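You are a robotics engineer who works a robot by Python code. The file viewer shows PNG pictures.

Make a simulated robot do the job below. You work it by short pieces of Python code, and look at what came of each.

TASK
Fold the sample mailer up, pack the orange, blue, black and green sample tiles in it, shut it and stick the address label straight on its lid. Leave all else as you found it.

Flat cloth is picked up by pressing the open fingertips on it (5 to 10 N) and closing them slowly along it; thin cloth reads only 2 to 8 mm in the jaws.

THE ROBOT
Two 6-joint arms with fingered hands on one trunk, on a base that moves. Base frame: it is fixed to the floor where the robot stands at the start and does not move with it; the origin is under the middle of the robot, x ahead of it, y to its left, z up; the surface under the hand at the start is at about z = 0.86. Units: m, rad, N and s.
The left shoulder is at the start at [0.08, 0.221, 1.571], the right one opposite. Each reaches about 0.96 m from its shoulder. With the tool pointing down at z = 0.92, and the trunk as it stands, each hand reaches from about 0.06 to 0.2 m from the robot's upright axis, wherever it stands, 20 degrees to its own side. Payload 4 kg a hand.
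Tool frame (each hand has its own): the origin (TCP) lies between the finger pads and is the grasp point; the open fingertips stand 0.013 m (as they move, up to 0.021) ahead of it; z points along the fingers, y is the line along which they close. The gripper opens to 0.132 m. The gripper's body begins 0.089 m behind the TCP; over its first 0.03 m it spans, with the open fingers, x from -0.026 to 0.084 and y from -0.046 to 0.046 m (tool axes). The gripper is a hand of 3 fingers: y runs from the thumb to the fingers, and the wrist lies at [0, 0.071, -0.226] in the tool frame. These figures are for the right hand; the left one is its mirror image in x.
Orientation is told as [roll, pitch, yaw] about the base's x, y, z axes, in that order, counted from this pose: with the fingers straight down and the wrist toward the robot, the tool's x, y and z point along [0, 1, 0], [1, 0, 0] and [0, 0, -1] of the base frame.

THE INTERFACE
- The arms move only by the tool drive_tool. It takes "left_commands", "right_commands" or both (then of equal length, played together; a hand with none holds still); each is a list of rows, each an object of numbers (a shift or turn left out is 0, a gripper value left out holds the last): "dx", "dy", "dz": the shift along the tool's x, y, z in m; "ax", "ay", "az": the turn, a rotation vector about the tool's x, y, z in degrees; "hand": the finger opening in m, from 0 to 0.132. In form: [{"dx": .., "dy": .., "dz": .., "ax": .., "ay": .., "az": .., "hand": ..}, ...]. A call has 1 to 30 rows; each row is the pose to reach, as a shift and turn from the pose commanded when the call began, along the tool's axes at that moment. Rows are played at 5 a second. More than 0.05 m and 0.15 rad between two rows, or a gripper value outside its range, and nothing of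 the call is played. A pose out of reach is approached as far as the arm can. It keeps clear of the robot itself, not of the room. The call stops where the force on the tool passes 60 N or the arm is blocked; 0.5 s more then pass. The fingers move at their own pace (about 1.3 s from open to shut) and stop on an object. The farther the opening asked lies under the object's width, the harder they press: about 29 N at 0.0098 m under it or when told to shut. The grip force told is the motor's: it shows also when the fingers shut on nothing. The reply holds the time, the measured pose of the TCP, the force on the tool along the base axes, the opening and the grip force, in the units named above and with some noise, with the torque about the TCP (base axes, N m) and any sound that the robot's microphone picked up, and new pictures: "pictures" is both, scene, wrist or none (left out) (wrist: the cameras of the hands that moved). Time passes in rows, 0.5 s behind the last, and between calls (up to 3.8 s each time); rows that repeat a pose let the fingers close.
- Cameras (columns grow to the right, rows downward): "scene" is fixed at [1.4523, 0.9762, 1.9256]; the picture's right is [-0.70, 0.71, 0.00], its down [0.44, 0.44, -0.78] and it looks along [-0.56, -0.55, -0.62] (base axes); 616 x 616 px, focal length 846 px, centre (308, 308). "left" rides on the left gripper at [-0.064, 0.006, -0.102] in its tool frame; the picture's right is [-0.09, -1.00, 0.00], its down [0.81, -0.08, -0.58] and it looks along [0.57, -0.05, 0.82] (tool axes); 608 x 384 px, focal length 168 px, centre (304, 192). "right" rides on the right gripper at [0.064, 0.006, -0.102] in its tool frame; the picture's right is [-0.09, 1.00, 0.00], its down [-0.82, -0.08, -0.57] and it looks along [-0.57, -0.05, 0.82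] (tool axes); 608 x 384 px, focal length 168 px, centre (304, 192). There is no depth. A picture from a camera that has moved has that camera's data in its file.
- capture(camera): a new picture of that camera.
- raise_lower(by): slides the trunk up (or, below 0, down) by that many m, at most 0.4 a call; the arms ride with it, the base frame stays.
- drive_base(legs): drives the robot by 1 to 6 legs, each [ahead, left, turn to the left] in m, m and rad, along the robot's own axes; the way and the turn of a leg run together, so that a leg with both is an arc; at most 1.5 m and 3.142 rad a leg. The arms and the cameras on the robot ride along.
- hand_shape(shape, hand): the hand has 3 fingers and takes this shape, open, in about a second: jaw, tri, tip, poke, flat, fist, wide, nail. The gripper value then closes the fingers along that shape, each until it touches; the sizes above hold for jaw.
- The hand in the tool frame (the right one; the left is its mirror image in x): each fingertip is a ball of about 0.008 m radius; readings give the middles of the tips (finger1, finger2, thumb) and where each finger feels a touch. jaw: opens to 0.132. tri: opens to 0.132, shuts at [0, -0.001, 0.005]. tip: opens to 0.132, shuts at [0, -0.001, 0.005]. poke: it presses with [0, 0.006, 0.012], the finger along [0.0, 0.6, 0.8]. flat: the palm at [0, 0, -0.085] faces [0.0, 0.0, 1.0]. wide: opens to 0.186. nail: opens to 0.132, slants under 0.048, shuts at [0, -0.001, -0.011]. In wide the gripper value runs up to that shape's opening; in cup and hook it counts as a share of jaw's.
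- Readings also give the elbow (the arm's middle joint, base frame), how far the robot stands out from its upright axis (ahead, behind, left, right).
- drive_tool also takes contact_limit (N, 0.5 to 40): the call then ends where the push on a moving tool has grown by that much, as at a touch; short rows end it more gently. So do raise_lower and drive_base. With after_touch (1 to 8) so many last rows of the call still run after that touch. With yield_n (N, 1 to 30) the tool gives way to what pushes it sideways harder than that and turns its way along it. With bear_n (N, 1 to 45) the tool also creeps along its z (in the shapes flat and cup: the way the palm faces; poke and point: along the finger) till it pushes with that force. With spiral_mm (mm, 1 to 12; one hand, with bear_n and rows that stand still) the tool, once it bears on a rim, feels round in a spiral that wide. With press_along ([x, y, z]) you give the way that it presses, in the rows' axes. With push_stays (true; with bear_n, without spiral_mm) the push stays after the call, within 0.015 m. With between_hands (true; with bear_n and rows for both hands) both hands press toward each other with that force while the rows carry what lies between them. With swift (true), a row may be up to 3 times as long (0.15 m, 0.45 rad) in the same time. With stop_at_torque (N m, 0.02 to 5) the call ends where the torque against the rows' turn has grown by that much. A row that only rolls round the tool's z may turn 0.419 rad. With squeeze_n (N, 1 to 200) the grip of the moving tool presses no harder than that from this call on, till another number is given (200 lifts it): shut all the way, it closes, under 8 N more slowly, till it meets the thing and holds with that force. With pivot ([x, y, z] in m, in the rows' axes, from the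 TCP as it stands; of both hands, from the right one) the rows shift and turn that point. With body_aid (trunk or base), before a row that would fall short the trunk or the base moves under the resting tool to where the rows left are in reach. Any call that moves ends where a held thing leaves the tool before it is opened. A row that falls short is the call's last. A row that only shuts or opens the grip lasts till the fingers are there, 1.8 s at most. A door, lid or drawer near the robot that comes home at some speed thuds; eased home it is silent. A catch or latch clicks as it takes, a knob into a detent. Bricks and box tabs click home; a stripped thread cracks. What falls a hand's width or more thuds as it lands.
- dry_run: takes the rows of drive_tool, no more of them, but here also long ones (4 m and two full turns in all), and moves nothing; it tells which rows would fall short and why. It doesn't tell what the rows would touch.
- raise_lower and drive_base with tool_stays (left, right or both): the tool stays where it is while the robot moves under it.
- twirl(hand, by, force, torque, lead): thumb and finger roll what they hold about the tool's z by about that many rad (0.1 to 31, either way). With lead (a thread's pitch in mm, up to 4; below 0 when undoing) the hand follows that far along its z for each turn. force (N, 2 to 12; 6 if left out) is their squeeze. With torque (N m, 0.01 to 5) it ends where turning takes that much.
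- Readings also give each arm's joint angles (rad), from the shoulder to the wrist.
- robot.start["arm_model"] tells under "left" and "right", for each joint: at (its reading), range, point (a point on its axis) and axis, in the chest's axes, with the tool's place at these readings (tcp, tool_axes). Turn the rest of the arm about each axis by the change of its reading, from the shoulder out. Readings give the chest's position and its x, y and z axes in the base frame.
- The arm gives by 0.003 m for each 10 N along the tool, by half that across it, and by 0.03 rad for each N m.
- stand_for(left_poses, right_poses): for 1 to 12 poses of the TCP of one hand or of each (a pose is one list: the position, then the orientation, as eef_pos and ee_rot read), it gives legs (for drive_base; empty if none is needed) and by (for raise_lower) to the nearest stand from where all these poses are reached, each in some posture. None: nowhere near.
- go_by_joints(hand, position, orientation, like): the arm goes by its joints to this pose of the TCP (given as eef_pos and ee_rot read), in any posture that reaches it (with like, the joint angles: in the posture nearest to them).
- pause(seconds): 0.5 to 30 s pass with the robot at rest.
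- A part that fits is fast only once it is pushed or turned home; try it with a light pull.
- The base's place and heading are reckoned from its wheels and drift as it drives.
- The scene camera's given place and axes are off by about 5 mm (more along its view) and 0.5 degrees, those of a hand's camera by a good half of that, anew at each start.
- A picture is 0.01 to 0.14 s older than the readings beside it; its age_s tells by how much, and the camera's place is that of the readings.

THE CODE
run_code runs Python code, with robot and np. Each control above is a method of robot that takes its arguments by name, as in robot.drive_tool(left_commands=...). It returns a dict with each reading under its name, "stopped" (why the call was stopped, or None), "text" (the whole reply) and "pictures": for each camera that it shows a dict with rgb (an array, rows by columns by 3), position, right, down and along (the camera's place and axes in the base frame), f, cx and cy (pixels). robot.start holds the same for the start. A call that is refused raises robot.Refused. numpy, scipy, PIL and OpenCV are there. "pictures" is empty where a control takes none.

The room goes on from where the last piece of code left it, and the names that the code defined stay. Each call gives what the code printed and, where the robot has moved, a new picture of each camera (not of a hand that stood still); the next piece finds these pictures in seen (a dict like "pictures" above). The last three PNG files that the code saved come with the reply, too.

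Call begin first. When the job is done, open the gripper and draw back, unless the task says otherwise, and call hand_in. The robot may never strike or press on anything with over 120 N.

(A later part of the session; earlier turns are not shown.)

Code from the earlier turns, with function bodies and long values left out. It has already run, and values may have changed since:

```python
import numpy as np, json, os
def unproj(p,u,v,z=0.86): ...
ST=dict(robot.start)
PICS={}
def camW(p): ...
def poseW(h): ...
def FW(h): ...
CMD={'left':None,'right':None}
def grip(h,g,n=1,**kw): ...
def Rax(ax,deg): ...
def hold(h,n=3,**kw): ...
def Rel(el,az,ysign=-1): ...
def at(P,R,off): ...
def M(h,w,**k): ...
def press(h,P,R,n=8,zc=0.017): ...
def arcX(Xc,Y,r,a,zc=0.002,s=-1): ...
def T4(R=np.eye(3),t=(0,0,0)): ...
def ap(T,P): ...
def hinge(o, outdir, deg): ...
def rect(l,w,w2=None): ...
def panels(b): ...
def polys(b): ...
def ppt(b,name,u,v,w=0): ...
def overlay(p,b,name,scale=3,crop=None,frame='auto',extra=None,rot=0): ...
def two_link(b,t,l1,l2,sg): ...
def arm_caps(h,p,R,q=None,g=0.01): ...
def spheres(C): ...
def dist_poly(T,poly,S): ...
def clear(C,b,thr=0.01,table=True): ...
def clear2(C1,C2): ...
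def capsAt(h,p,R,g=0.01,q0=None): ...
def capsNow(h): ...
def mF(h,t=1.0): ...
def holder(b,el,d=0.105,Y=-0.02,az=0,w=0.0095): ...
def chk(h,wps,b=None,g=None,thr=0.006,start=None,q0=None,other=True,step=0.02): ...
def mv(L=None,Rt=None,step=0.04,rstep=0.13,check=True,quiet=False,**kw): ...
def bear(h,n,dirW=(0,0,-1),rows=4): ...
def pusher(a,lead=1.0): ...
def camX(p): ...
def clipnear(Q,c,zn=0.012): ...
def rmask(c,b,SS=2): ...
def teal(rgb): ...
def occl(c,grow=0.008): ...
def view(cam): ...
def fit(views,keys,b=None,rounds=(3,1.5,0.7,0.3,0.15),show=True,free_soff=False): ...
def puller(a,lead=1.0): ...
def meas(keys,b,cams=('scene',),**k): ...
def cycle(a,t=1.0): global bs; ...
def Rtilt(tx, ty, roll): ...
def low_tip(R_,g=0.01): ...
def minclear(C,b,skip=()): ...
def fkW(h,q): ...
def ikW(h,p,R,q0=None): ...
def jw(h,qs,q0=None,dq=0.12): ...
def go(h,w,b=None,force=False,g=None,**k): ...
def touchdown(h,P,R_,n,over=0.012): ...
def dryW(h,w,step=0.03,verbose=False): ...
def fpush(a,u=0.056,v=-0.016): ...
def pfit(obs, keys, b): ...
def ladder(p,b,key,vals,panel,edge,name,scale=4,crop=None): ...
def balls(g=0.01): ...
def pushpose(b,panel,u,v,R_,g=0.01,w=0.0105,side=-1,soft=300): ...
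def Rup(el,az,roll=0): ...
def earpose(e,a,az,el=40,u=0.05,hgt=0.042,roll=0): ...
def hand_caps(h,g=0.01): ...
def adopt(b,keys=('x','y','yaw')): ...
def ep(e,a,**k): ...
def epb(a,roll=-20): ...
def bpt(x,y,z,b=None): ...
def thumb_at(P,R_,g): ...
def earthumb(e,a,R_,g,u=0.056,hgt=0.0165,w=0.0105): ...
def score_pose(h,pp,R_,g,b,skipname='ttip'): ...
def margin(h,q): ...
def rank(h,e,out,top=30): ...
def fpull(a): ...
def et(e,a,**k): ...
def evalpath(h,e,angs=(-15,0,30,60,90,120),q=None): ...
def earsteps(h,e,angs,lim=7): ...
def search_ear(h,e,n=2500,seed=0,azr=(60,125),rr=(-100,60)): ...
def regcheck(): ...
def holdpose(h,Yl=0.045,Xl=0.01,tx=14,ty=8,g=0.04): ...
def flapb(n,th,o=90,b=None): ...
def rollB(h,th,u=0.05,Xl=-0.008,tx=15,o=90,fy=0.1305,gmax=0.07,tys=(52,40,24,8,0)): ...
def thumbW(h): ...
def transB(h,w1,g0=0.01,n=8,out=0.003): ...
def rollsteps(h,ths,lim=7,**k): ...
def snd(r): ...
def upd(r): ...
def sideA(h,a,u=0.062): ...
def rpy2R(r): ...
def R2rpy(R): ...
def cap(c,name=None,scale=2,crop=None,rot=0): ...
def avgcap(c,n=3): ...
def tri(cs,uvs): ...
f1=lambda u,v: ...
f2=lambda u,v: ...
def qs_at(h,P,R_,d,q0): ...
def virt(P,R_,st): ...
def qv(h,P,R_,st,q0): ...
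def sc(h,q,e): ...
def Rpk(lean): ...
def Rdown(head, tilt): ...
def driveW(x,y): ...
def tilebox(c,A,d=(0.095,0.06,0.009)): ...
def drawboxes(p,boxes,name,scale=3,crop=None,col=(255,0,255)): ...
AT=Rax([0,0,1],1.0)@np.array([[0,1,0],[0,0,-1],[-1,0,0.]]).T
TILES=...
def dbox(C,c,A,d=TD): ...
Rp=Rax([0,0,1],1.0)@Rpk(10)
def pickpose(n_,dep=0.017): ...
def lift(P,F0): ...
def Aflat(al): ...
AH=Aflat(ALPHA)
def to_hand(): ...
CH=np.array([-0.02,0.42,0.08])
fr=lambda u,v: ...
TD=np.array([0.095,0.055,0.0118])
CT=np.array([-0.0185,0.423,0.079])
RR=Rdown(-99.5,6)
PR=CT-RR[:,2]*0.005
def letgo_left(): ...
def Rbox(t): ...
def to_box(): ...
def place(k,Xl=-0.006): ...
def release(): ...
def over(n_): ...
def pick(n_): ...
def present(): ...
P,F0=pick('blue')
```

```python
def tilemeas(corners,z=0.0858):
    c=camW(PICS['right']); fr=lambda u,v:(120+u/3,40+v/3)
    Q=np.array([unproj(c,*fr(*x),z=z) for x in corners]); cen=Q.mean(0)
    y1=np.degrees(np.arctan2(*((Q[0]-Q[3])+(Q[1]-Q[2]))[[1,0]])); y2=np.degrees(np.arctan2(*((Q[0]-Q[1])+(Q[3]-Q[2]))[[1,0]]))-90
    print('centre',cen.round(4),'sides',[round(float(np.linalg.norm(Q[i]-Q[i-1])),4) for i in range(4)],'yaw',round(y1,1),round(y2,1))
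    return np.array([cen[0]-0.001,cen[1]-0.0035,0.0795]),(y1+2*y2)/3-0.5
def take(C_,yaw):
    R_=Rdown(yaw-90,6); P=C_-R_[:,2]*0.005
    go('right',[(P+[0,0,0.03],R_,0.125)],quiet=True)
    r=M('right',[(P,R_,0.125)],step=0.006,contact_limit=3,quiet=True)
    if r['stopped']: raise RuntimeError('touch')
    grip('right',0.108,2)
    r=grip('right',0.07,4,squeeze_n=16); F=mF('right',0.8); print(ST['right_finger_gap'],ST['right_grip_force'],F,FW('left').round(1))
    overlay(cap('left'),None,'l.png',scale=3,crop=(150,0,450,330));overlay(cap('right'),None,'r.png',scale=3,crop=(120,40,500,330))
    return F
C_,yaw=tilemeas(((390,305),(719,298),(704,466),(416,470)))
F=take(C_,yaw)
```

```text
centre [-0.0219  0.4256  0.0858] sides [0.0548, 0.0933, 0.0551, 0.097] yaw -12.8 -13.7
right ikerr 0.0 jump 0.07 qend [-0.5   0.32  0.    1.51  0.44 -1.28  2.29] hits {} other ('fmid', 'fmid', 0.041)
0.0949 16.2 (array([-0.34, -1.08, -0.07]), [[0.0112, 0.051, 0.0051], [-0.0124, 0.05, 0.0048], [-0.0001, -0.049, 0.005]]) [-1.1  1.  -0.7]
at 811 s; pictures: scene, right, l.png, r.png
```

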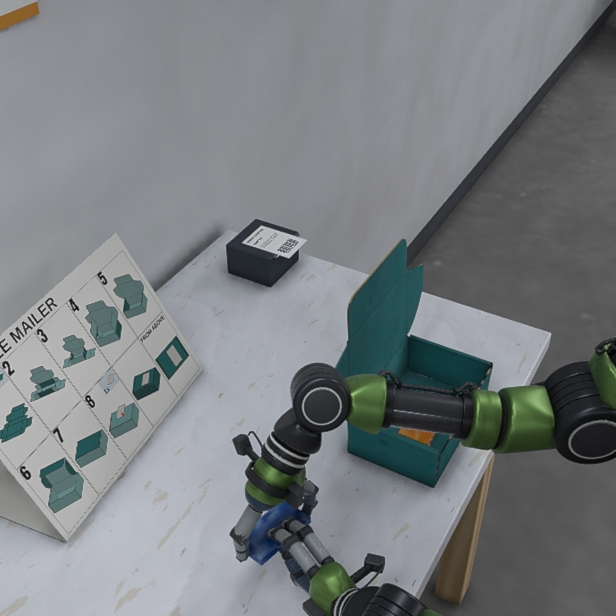

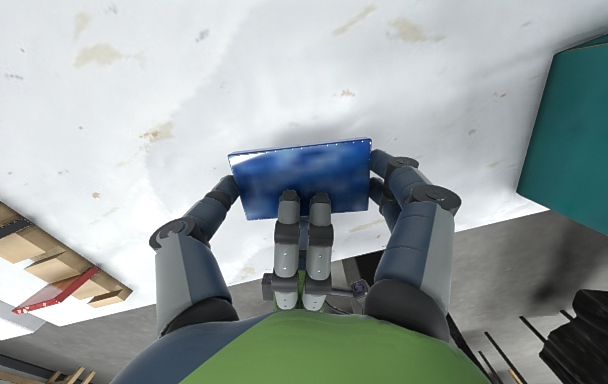

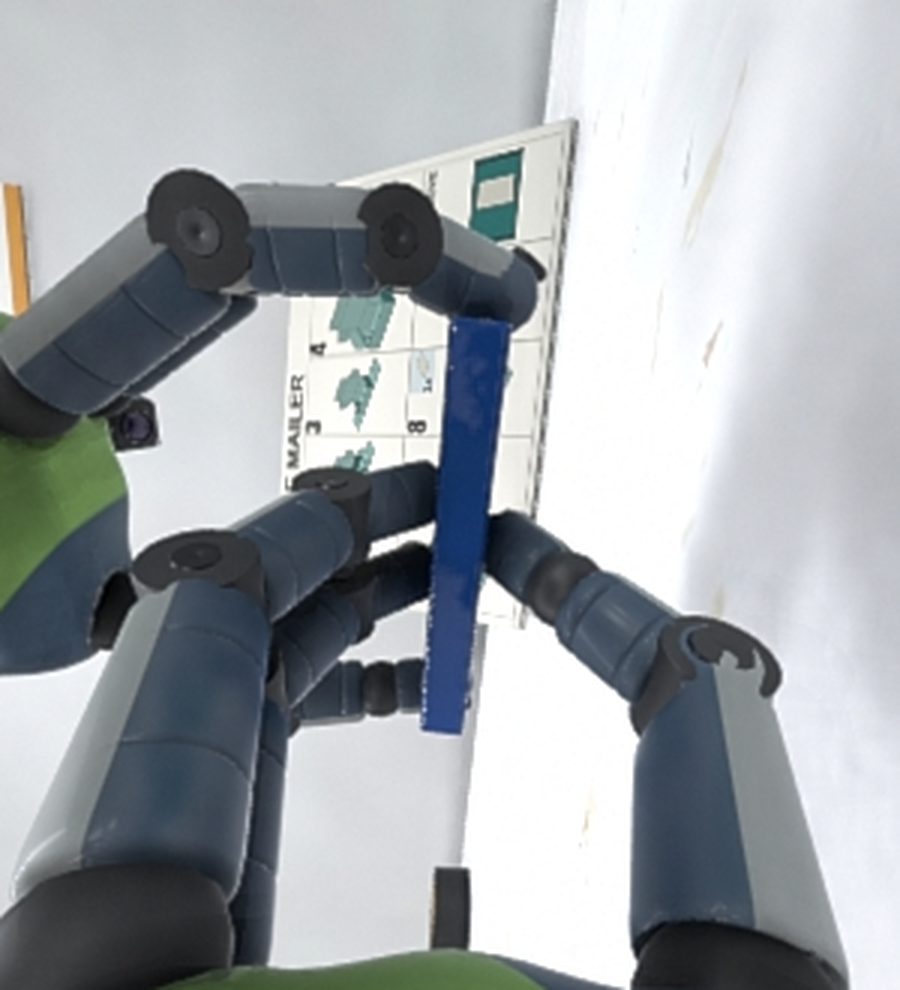

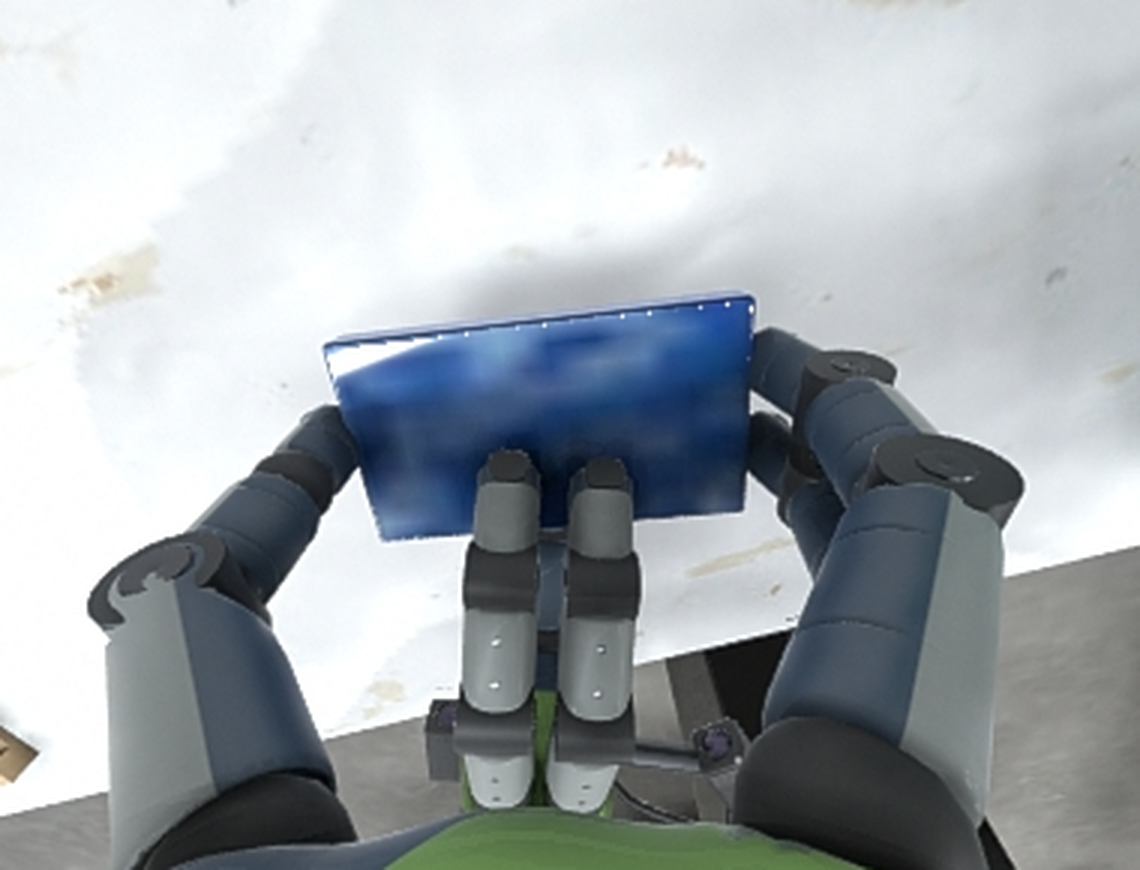

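```python
def finish(k):
    letgo_left()
    if not 0.088<ST['right_finger_gap']<0.102: raise RuntimeError('lost')
    go('left',[(np.array([-0.07,0.60,0.12]),Rax(Rel(30,5,1)[:,2],40)@Rel(30,5,1))],quiet=True)
    to_box(); r=place(k)
    overlay(cap('right'),None,'r0.png',scale=2)
    if not r['stopped']: raise RuntimeError('no touch')
    release()
    overlay(cap('right'),None,'r.png',scale=2)
finish(1); over('black')
```

```text
right holds 0.0949 15.7 [[0.0107, 0.0511, 0.0055], [-0.0115, 0.0511, 0.0049], [0.0003, -0.0488, 0.0045]]
left ikerr 0.0 jump 0.08 qend [ 0.31 -0.31  0.    2.02  0.64 -1.35  0.33] hits {} other ('ftip', 'tmid', 0.036)
right ikerr 0.0 jump 0.07 qend [ 0.38 -0.02  0.    1.95  0.78 -1.9   1.37] hits {} other ('palm', 'cam', 0.098)
right ikerr 0.0 jump 0.08 qend [ 0.34  0.04  0.    1.65  0.71 -1.81  1.32] hits {} other ('elbow', 'elbow', 0.293)
stop: stopped in row 9 (right hand): the force on the tool changed by as muc [(array([-0.0954,  0.056 ,  0.027 ]), array([1.5, 0.6, 0.8]))]
down z [-0.0954  0.056   0.027 ] want 0.025500000000000002 [1.5 0.6 0.8] [[0.011, 0.0497, 0.0051], [-0.0117, 0.0517, 0.0052], [0.0004, -0.0495, 0.0044]] stopped in row 9 (right hand): the force on the tool changed by as much as was asked; the commanded pose now lies on the row's line, as far along as the tool got
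right ikerr 0.0 jump 0.06 qend [ 0.38 -0.03  0.    1.95  0.78 -1.9   1.37] hits {} other ('elbow', 'elbow', 0.288)
left ikerr 0.0 jump 0.1 qend [ 0.45 -0.2   0.    2.07  0.54 -1.16  1.63] hits {} other ('elbow', 'elbow', 0.284)
left ikerr 0.0 jump 0.1 qend [ 0.57  0.41  0.    1.3   0.27 -1.05  2.46] hits {} other ('elbow', 'elbow', 0.295)
at 836 s; pictures: scene, right, left, r0.png, r.png, l.png
```

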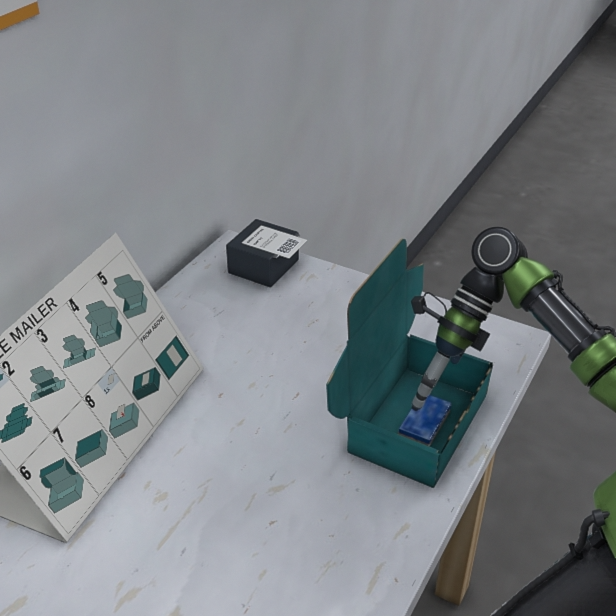

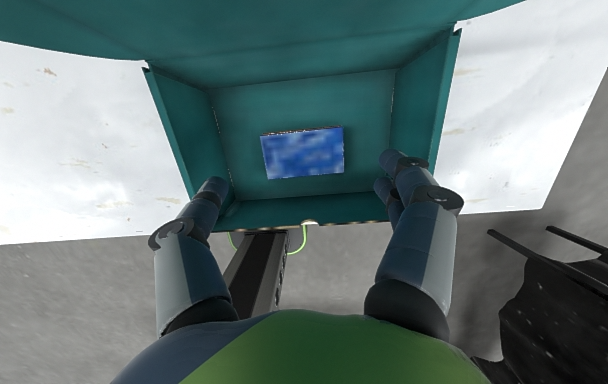

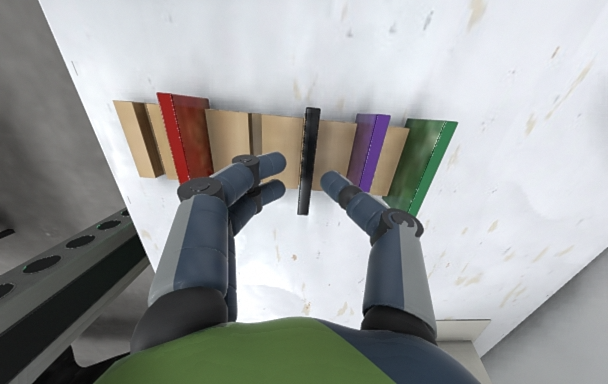

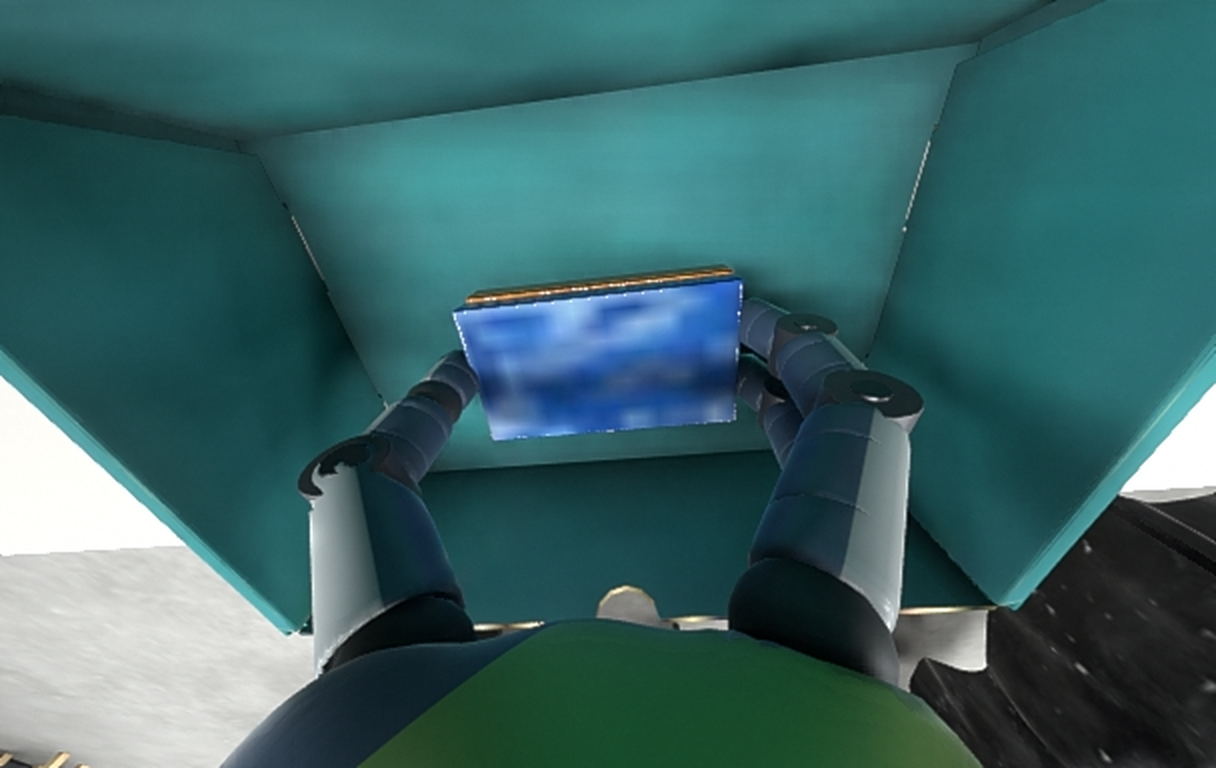

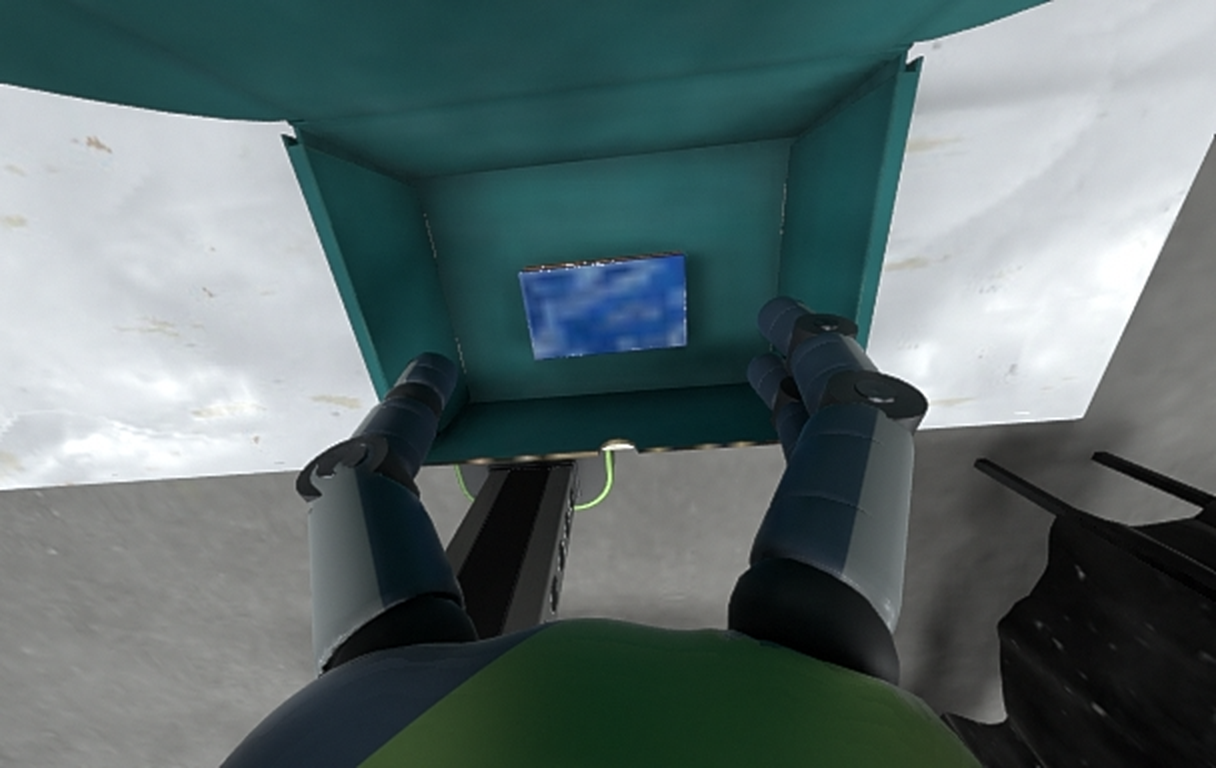

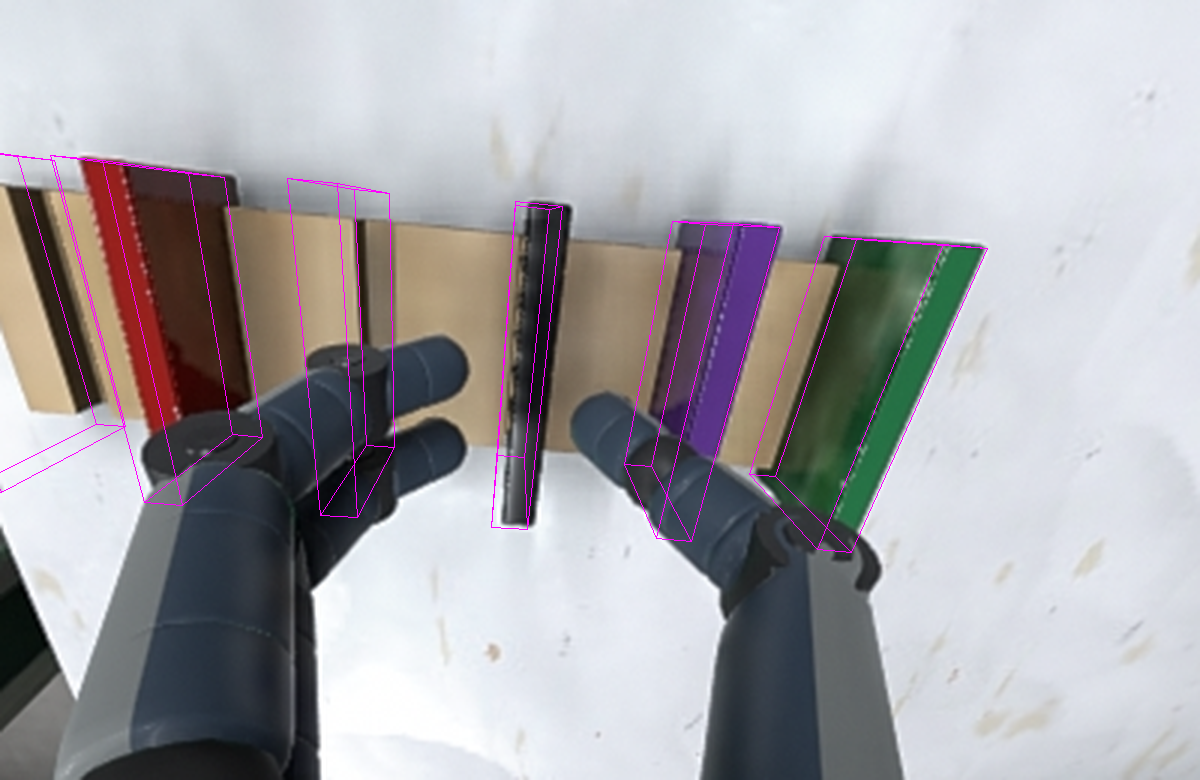

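```python
TILES['black']=TILES['black']+[0.0015,0,0]; TILES['green']=TILES['green']+[0.001,0,0]
M('left',[(pickpose('black')+[0,0,0.04],Rp,0.026)],quiet=True)
P,F0=pick('black'); lift(P,F0); cap('left','l0.png'); present()
```

```text
closed 0.0079 21.8 (array([-0.06, -0.  , -0.16]), [[-0.0122, 0.0057, 0.0046], [0.0103, 0.0045, 0.0049], [-0.0003, -0.0073, 0.0041]])
8mm [-0.48  0.54 -0.53]
30mm [-0.29  0.12 -0.36]
left ikerr 0.0 jump 0.1 qend [ 0.49 -0.21  0.    2.09  0.57 -1.18  1.59] hits {} other ('elbow', 'elbow', 0.285)
left ikerr 0.0 jump 0.09 qend [-0.19 -0.28  0.    1.64  0.33 -0.52 -0.43] hits {} other ('cam', 'ttip', 0.262)
right ikerr 0.0 jump 0.06 qend [-0.49  0.35  0.    1.5   0.48 -1.33  2.22] hits {} other ('ttip', 'fmid', 0.021)
at 860 s; pictures: scene, right, left, l0.png, r.png, l.png
```

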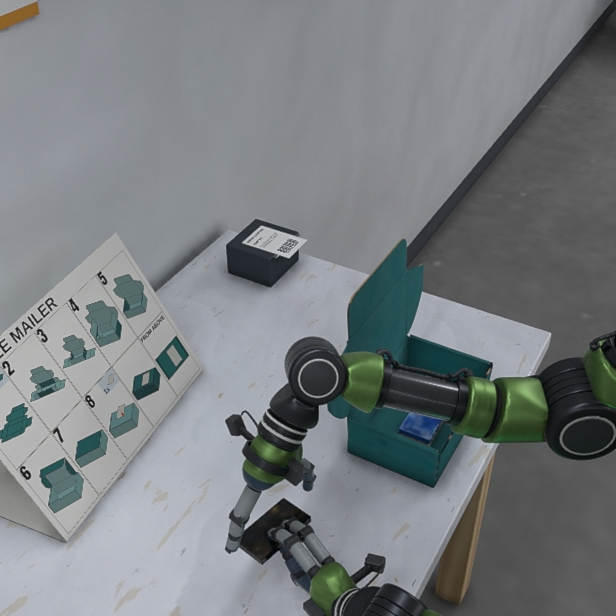

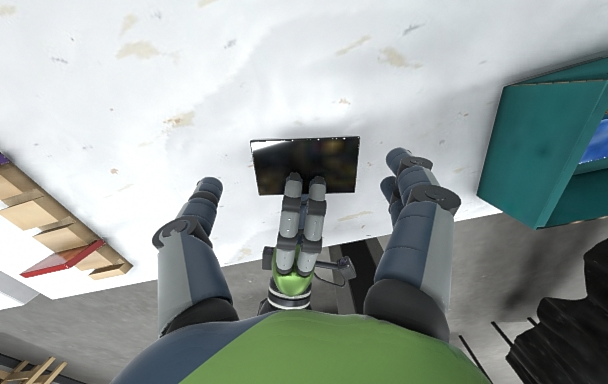

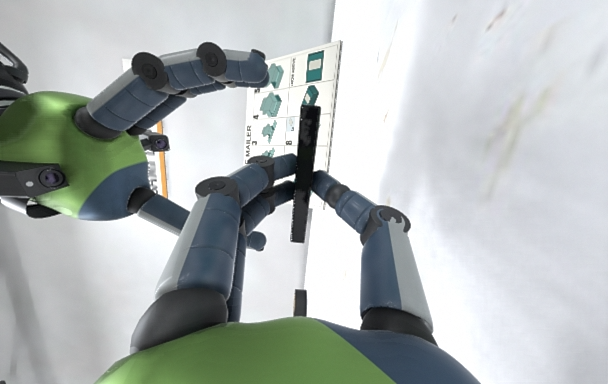

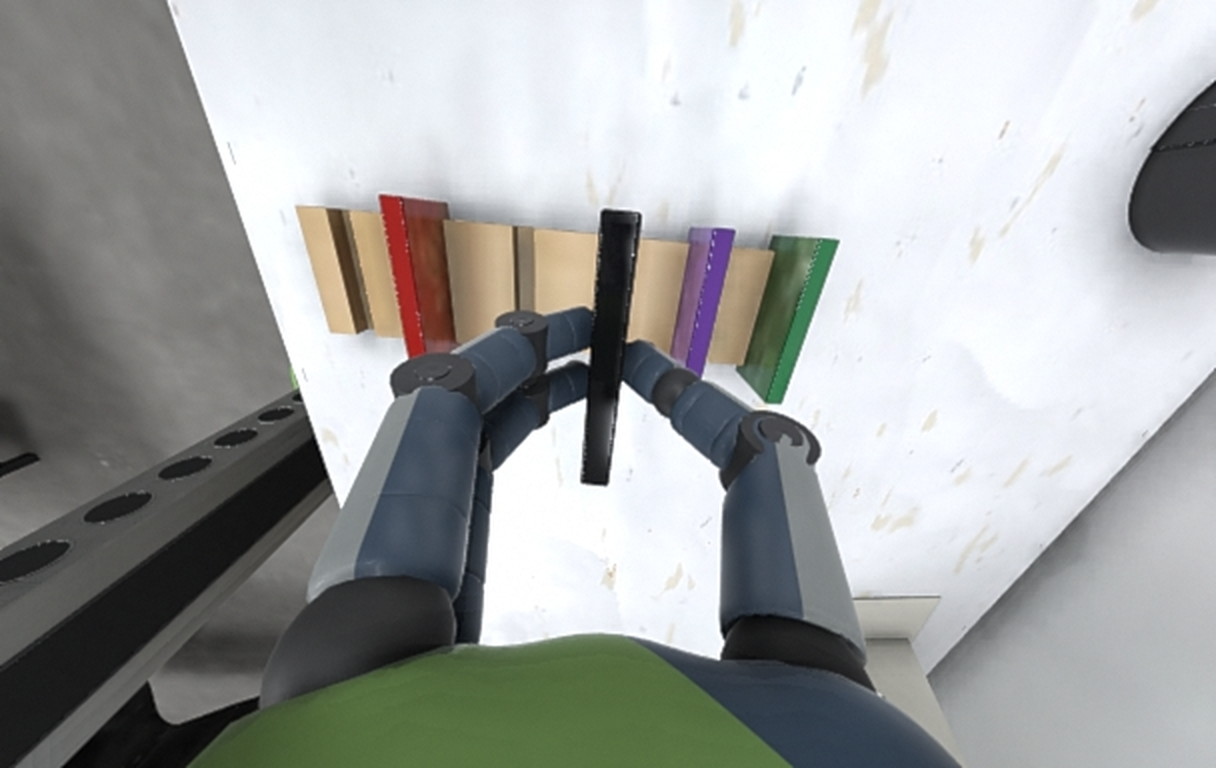

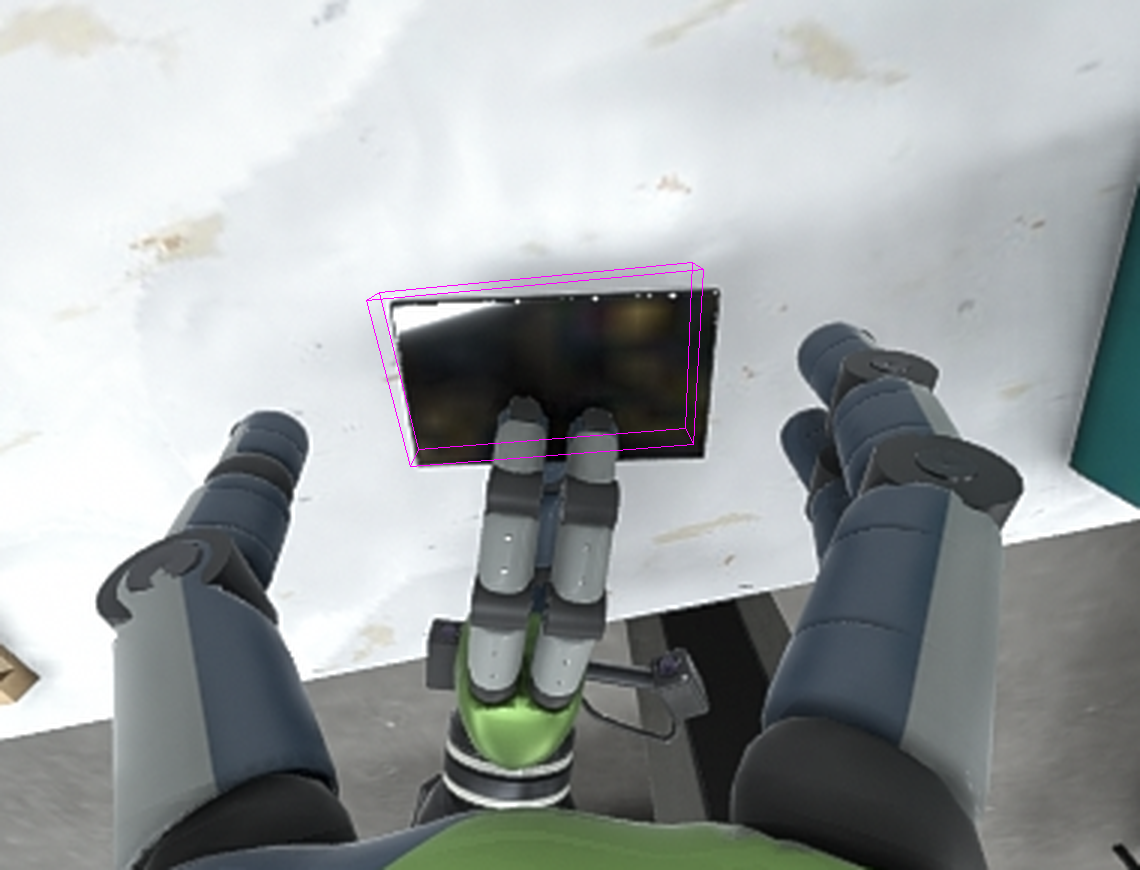

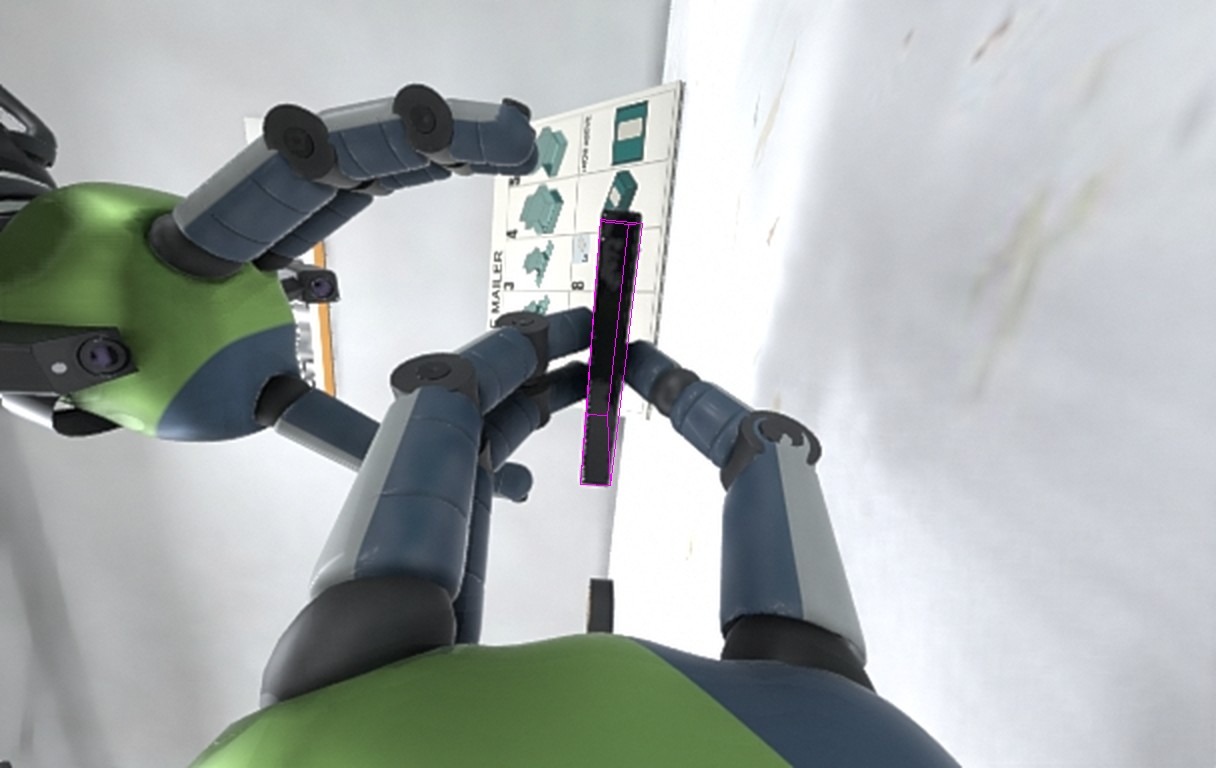

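```python
C_,yaw=tilemeas(((389,300),(720,290),(705,457),(417,465))); C_[2]=0.0802
F=take(C_,yaw)
if F[1] is None or any(t is None for t in F[1]): raise RuntimeError('touch missing')
finish(2); over('green')
```

```text
centre [-0.0216  0.4225  0.0858] sides [0.0541, 0.0932, 0.0537, 0.0961] yaw -12.2 -12.8
right ikerr 0.0 jump 0.06 qend [-0.5   0.32  0.    1.51  0.45 -1.29  2.27] hits {} other ('tmid', 'fmid', 0.042)
0.0917 16.5 (array([ 1.18,  2.43, -0.09]), [[0.012, 0.0497, 0.004], [-0.0117, 0.0485, 0.005], [-0.0005, -0.0508, 0.0025]]) [-1.8 -1.8 -0.7]
right holds 0.0917 16.1 [[0.0121, 0.0501, 0.0053], [-0.0123, 0.0487, 0.0046], [-0.0001, -0.0506, 0.0032]]
left ikerr 0.0 jump 0.08 qend [ 0.31 -0.31  0.    2.01  0.64 -1.34  0.33] hits {} other ('ftip', 'tmid', 0.038)
right ikerr 0.0 jump 0.07 qend [ 0.38 -0.03  0.    1.94  0.78 -1.9   1.37] hits {} other ('palm', 'cam', 0.102)
right ikerr 0.0 jump 0.08 qend [ 0.35  0.04  0.    1.69  0.71 -1.84  1.34] hits {} other ('elbow', 'elbow', 0.293)
stop: stopped in row 8 (right hand): the force on the tool changed by as muc [(array([-0.0932,  0.0534,  0.0398]), array([ 0.1, -0.2,  1.1]))]
down z [-0.0932  0.0534  0.0398] want 0.0375 [ 0.1 -0.2  1.1] [[0.012, 0.05, 0.005], [-0.0121, 0.0498, 0.0043], [0.0, -0.0497, 0.0033]] stopped in row 8 (right hand): the force on the tool changed by as much as was asked; the commanded pose now lies on the row's line, as far along as the tool got
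right ikerr 0.0 jump 0.06 qend [ 0.38 -0.03  0.    1.95  0.78 -1.9   1.37] hits {} other ('elbow', 'elbow', 0.288)
left ikerr 0.0 jump 0.1 qend [ 0.45 -0.2   0.    2.08  0.54 -1.16  1.63] hits {} other ('elbow', 'elbow', 0.282)
left ikerr 0.0 jump 0.17 qend [ 0.47  0.77  0.    0.69  0.25 -0.78  2.49] hits {} other ('elbow', 'elbow', 0.295)
at 890 s; pictures: scene, right, left, r0.png, r.png, l.png
```

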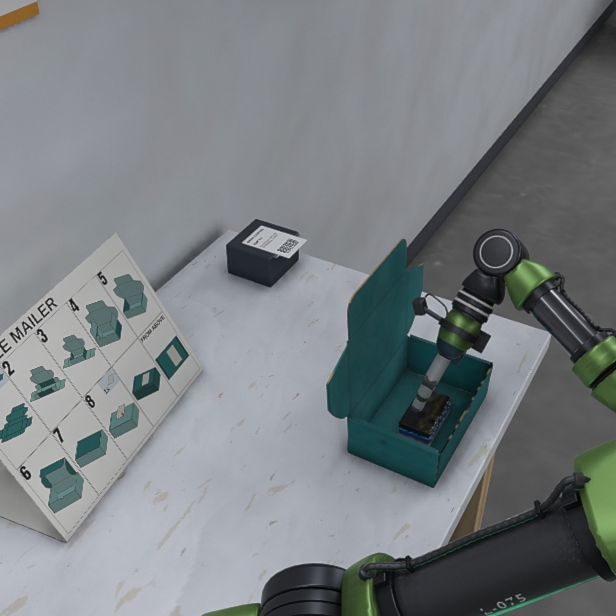

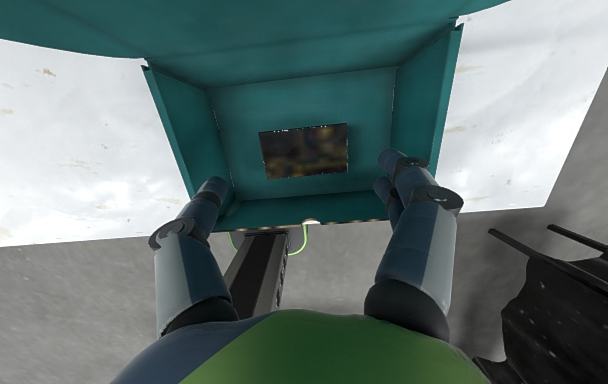

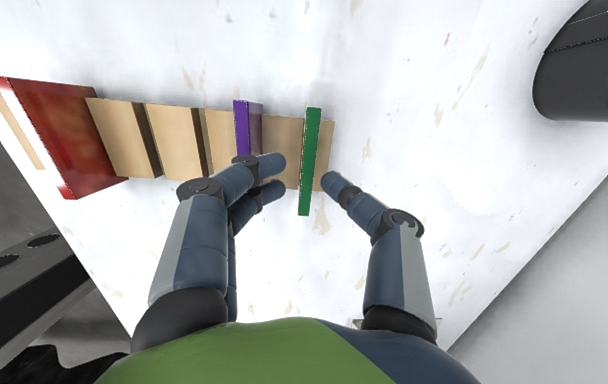

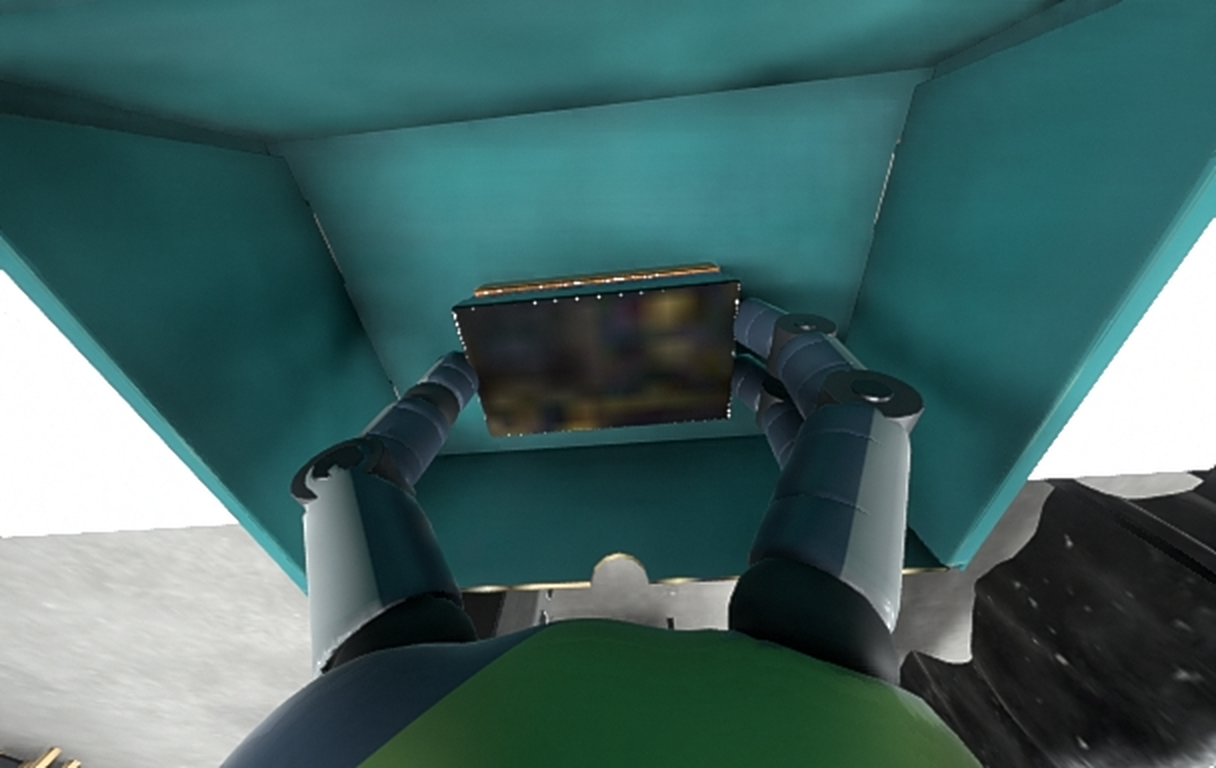

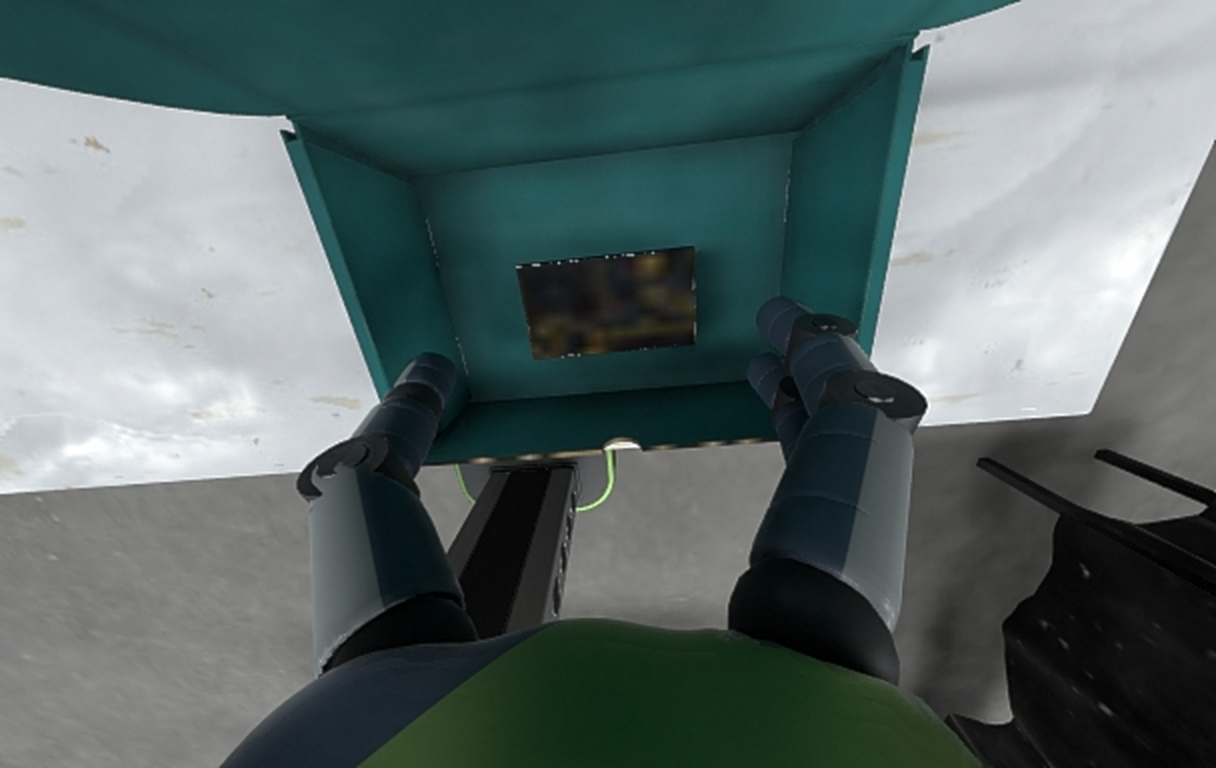

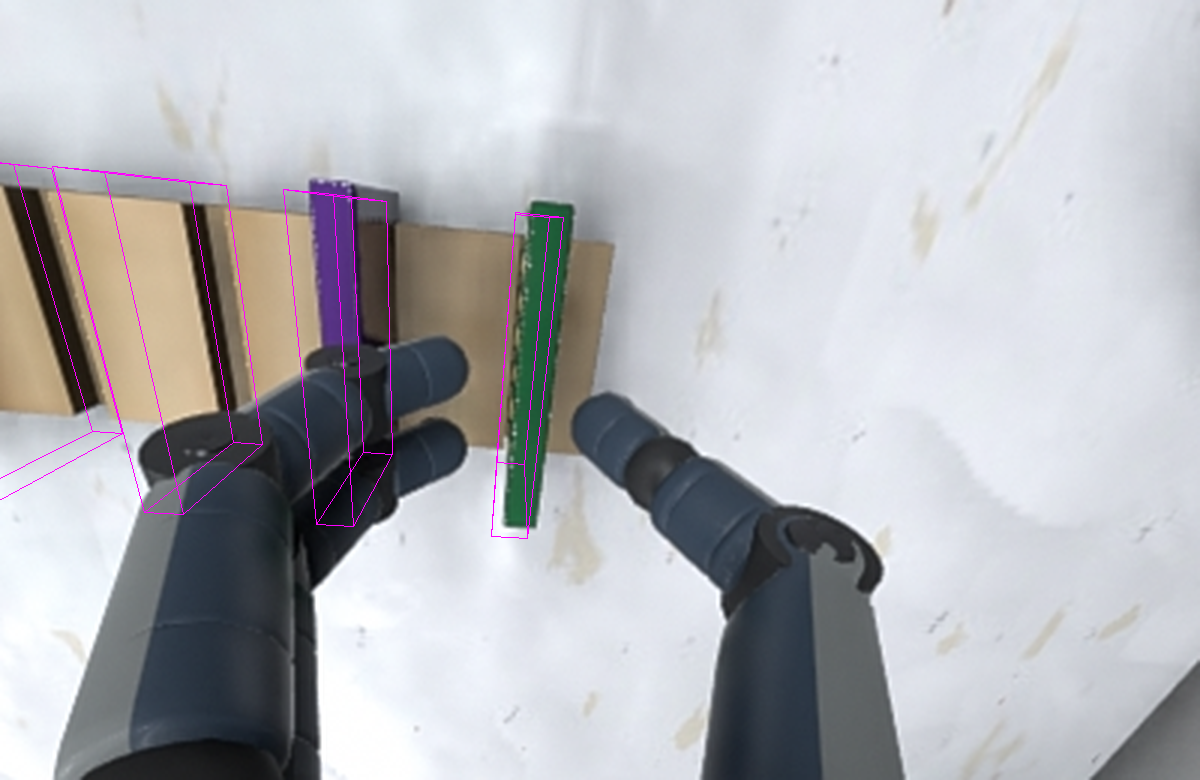

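```python
TILES['green']=TILES['green']+[0.0012,0,0]
M('left',[(pickpose('green')+[0,0,0.04],Rp,0.026)],quiet=True)
P,F0=pick('green'); lift(P,F0); cap('left','l0.png'); present()
```

```text
closed 0.0108 22.5 (array([-0.63, -0.25, -0.14]), [[-0.0118, 0.0048, 0.0042], [0.0115, 0.0042, 0.0037], [0.0001, -0.0067, 0.0028]])
8mm [ 0.14  0.04 -0.98]
30mm [-0.39 -0.13 -1.32]
left ikerr 0.0 jump 0.14 qend [ 0.5  -0.21  0.    2.09  0.57 -1.18  1.59] hits {} other ('elbow', 'elbow', 0.283)
left ikerr 0.0 jump 0.09 qend [-0.19 -0.28  0.    1.64  0.33 -0.51 -0.42] hits {} other ('cam', 'ttip', 0.261)
right ikerr 0.0 jump 0.06 qend [-0.49  0.35  0.    1.49  0.48 -1.33  2.22] hits {} other ('ttip', 'fmid', 0.021)
at 915 s; pictures: scene, right, left, l0.png, r.png, l.png
```

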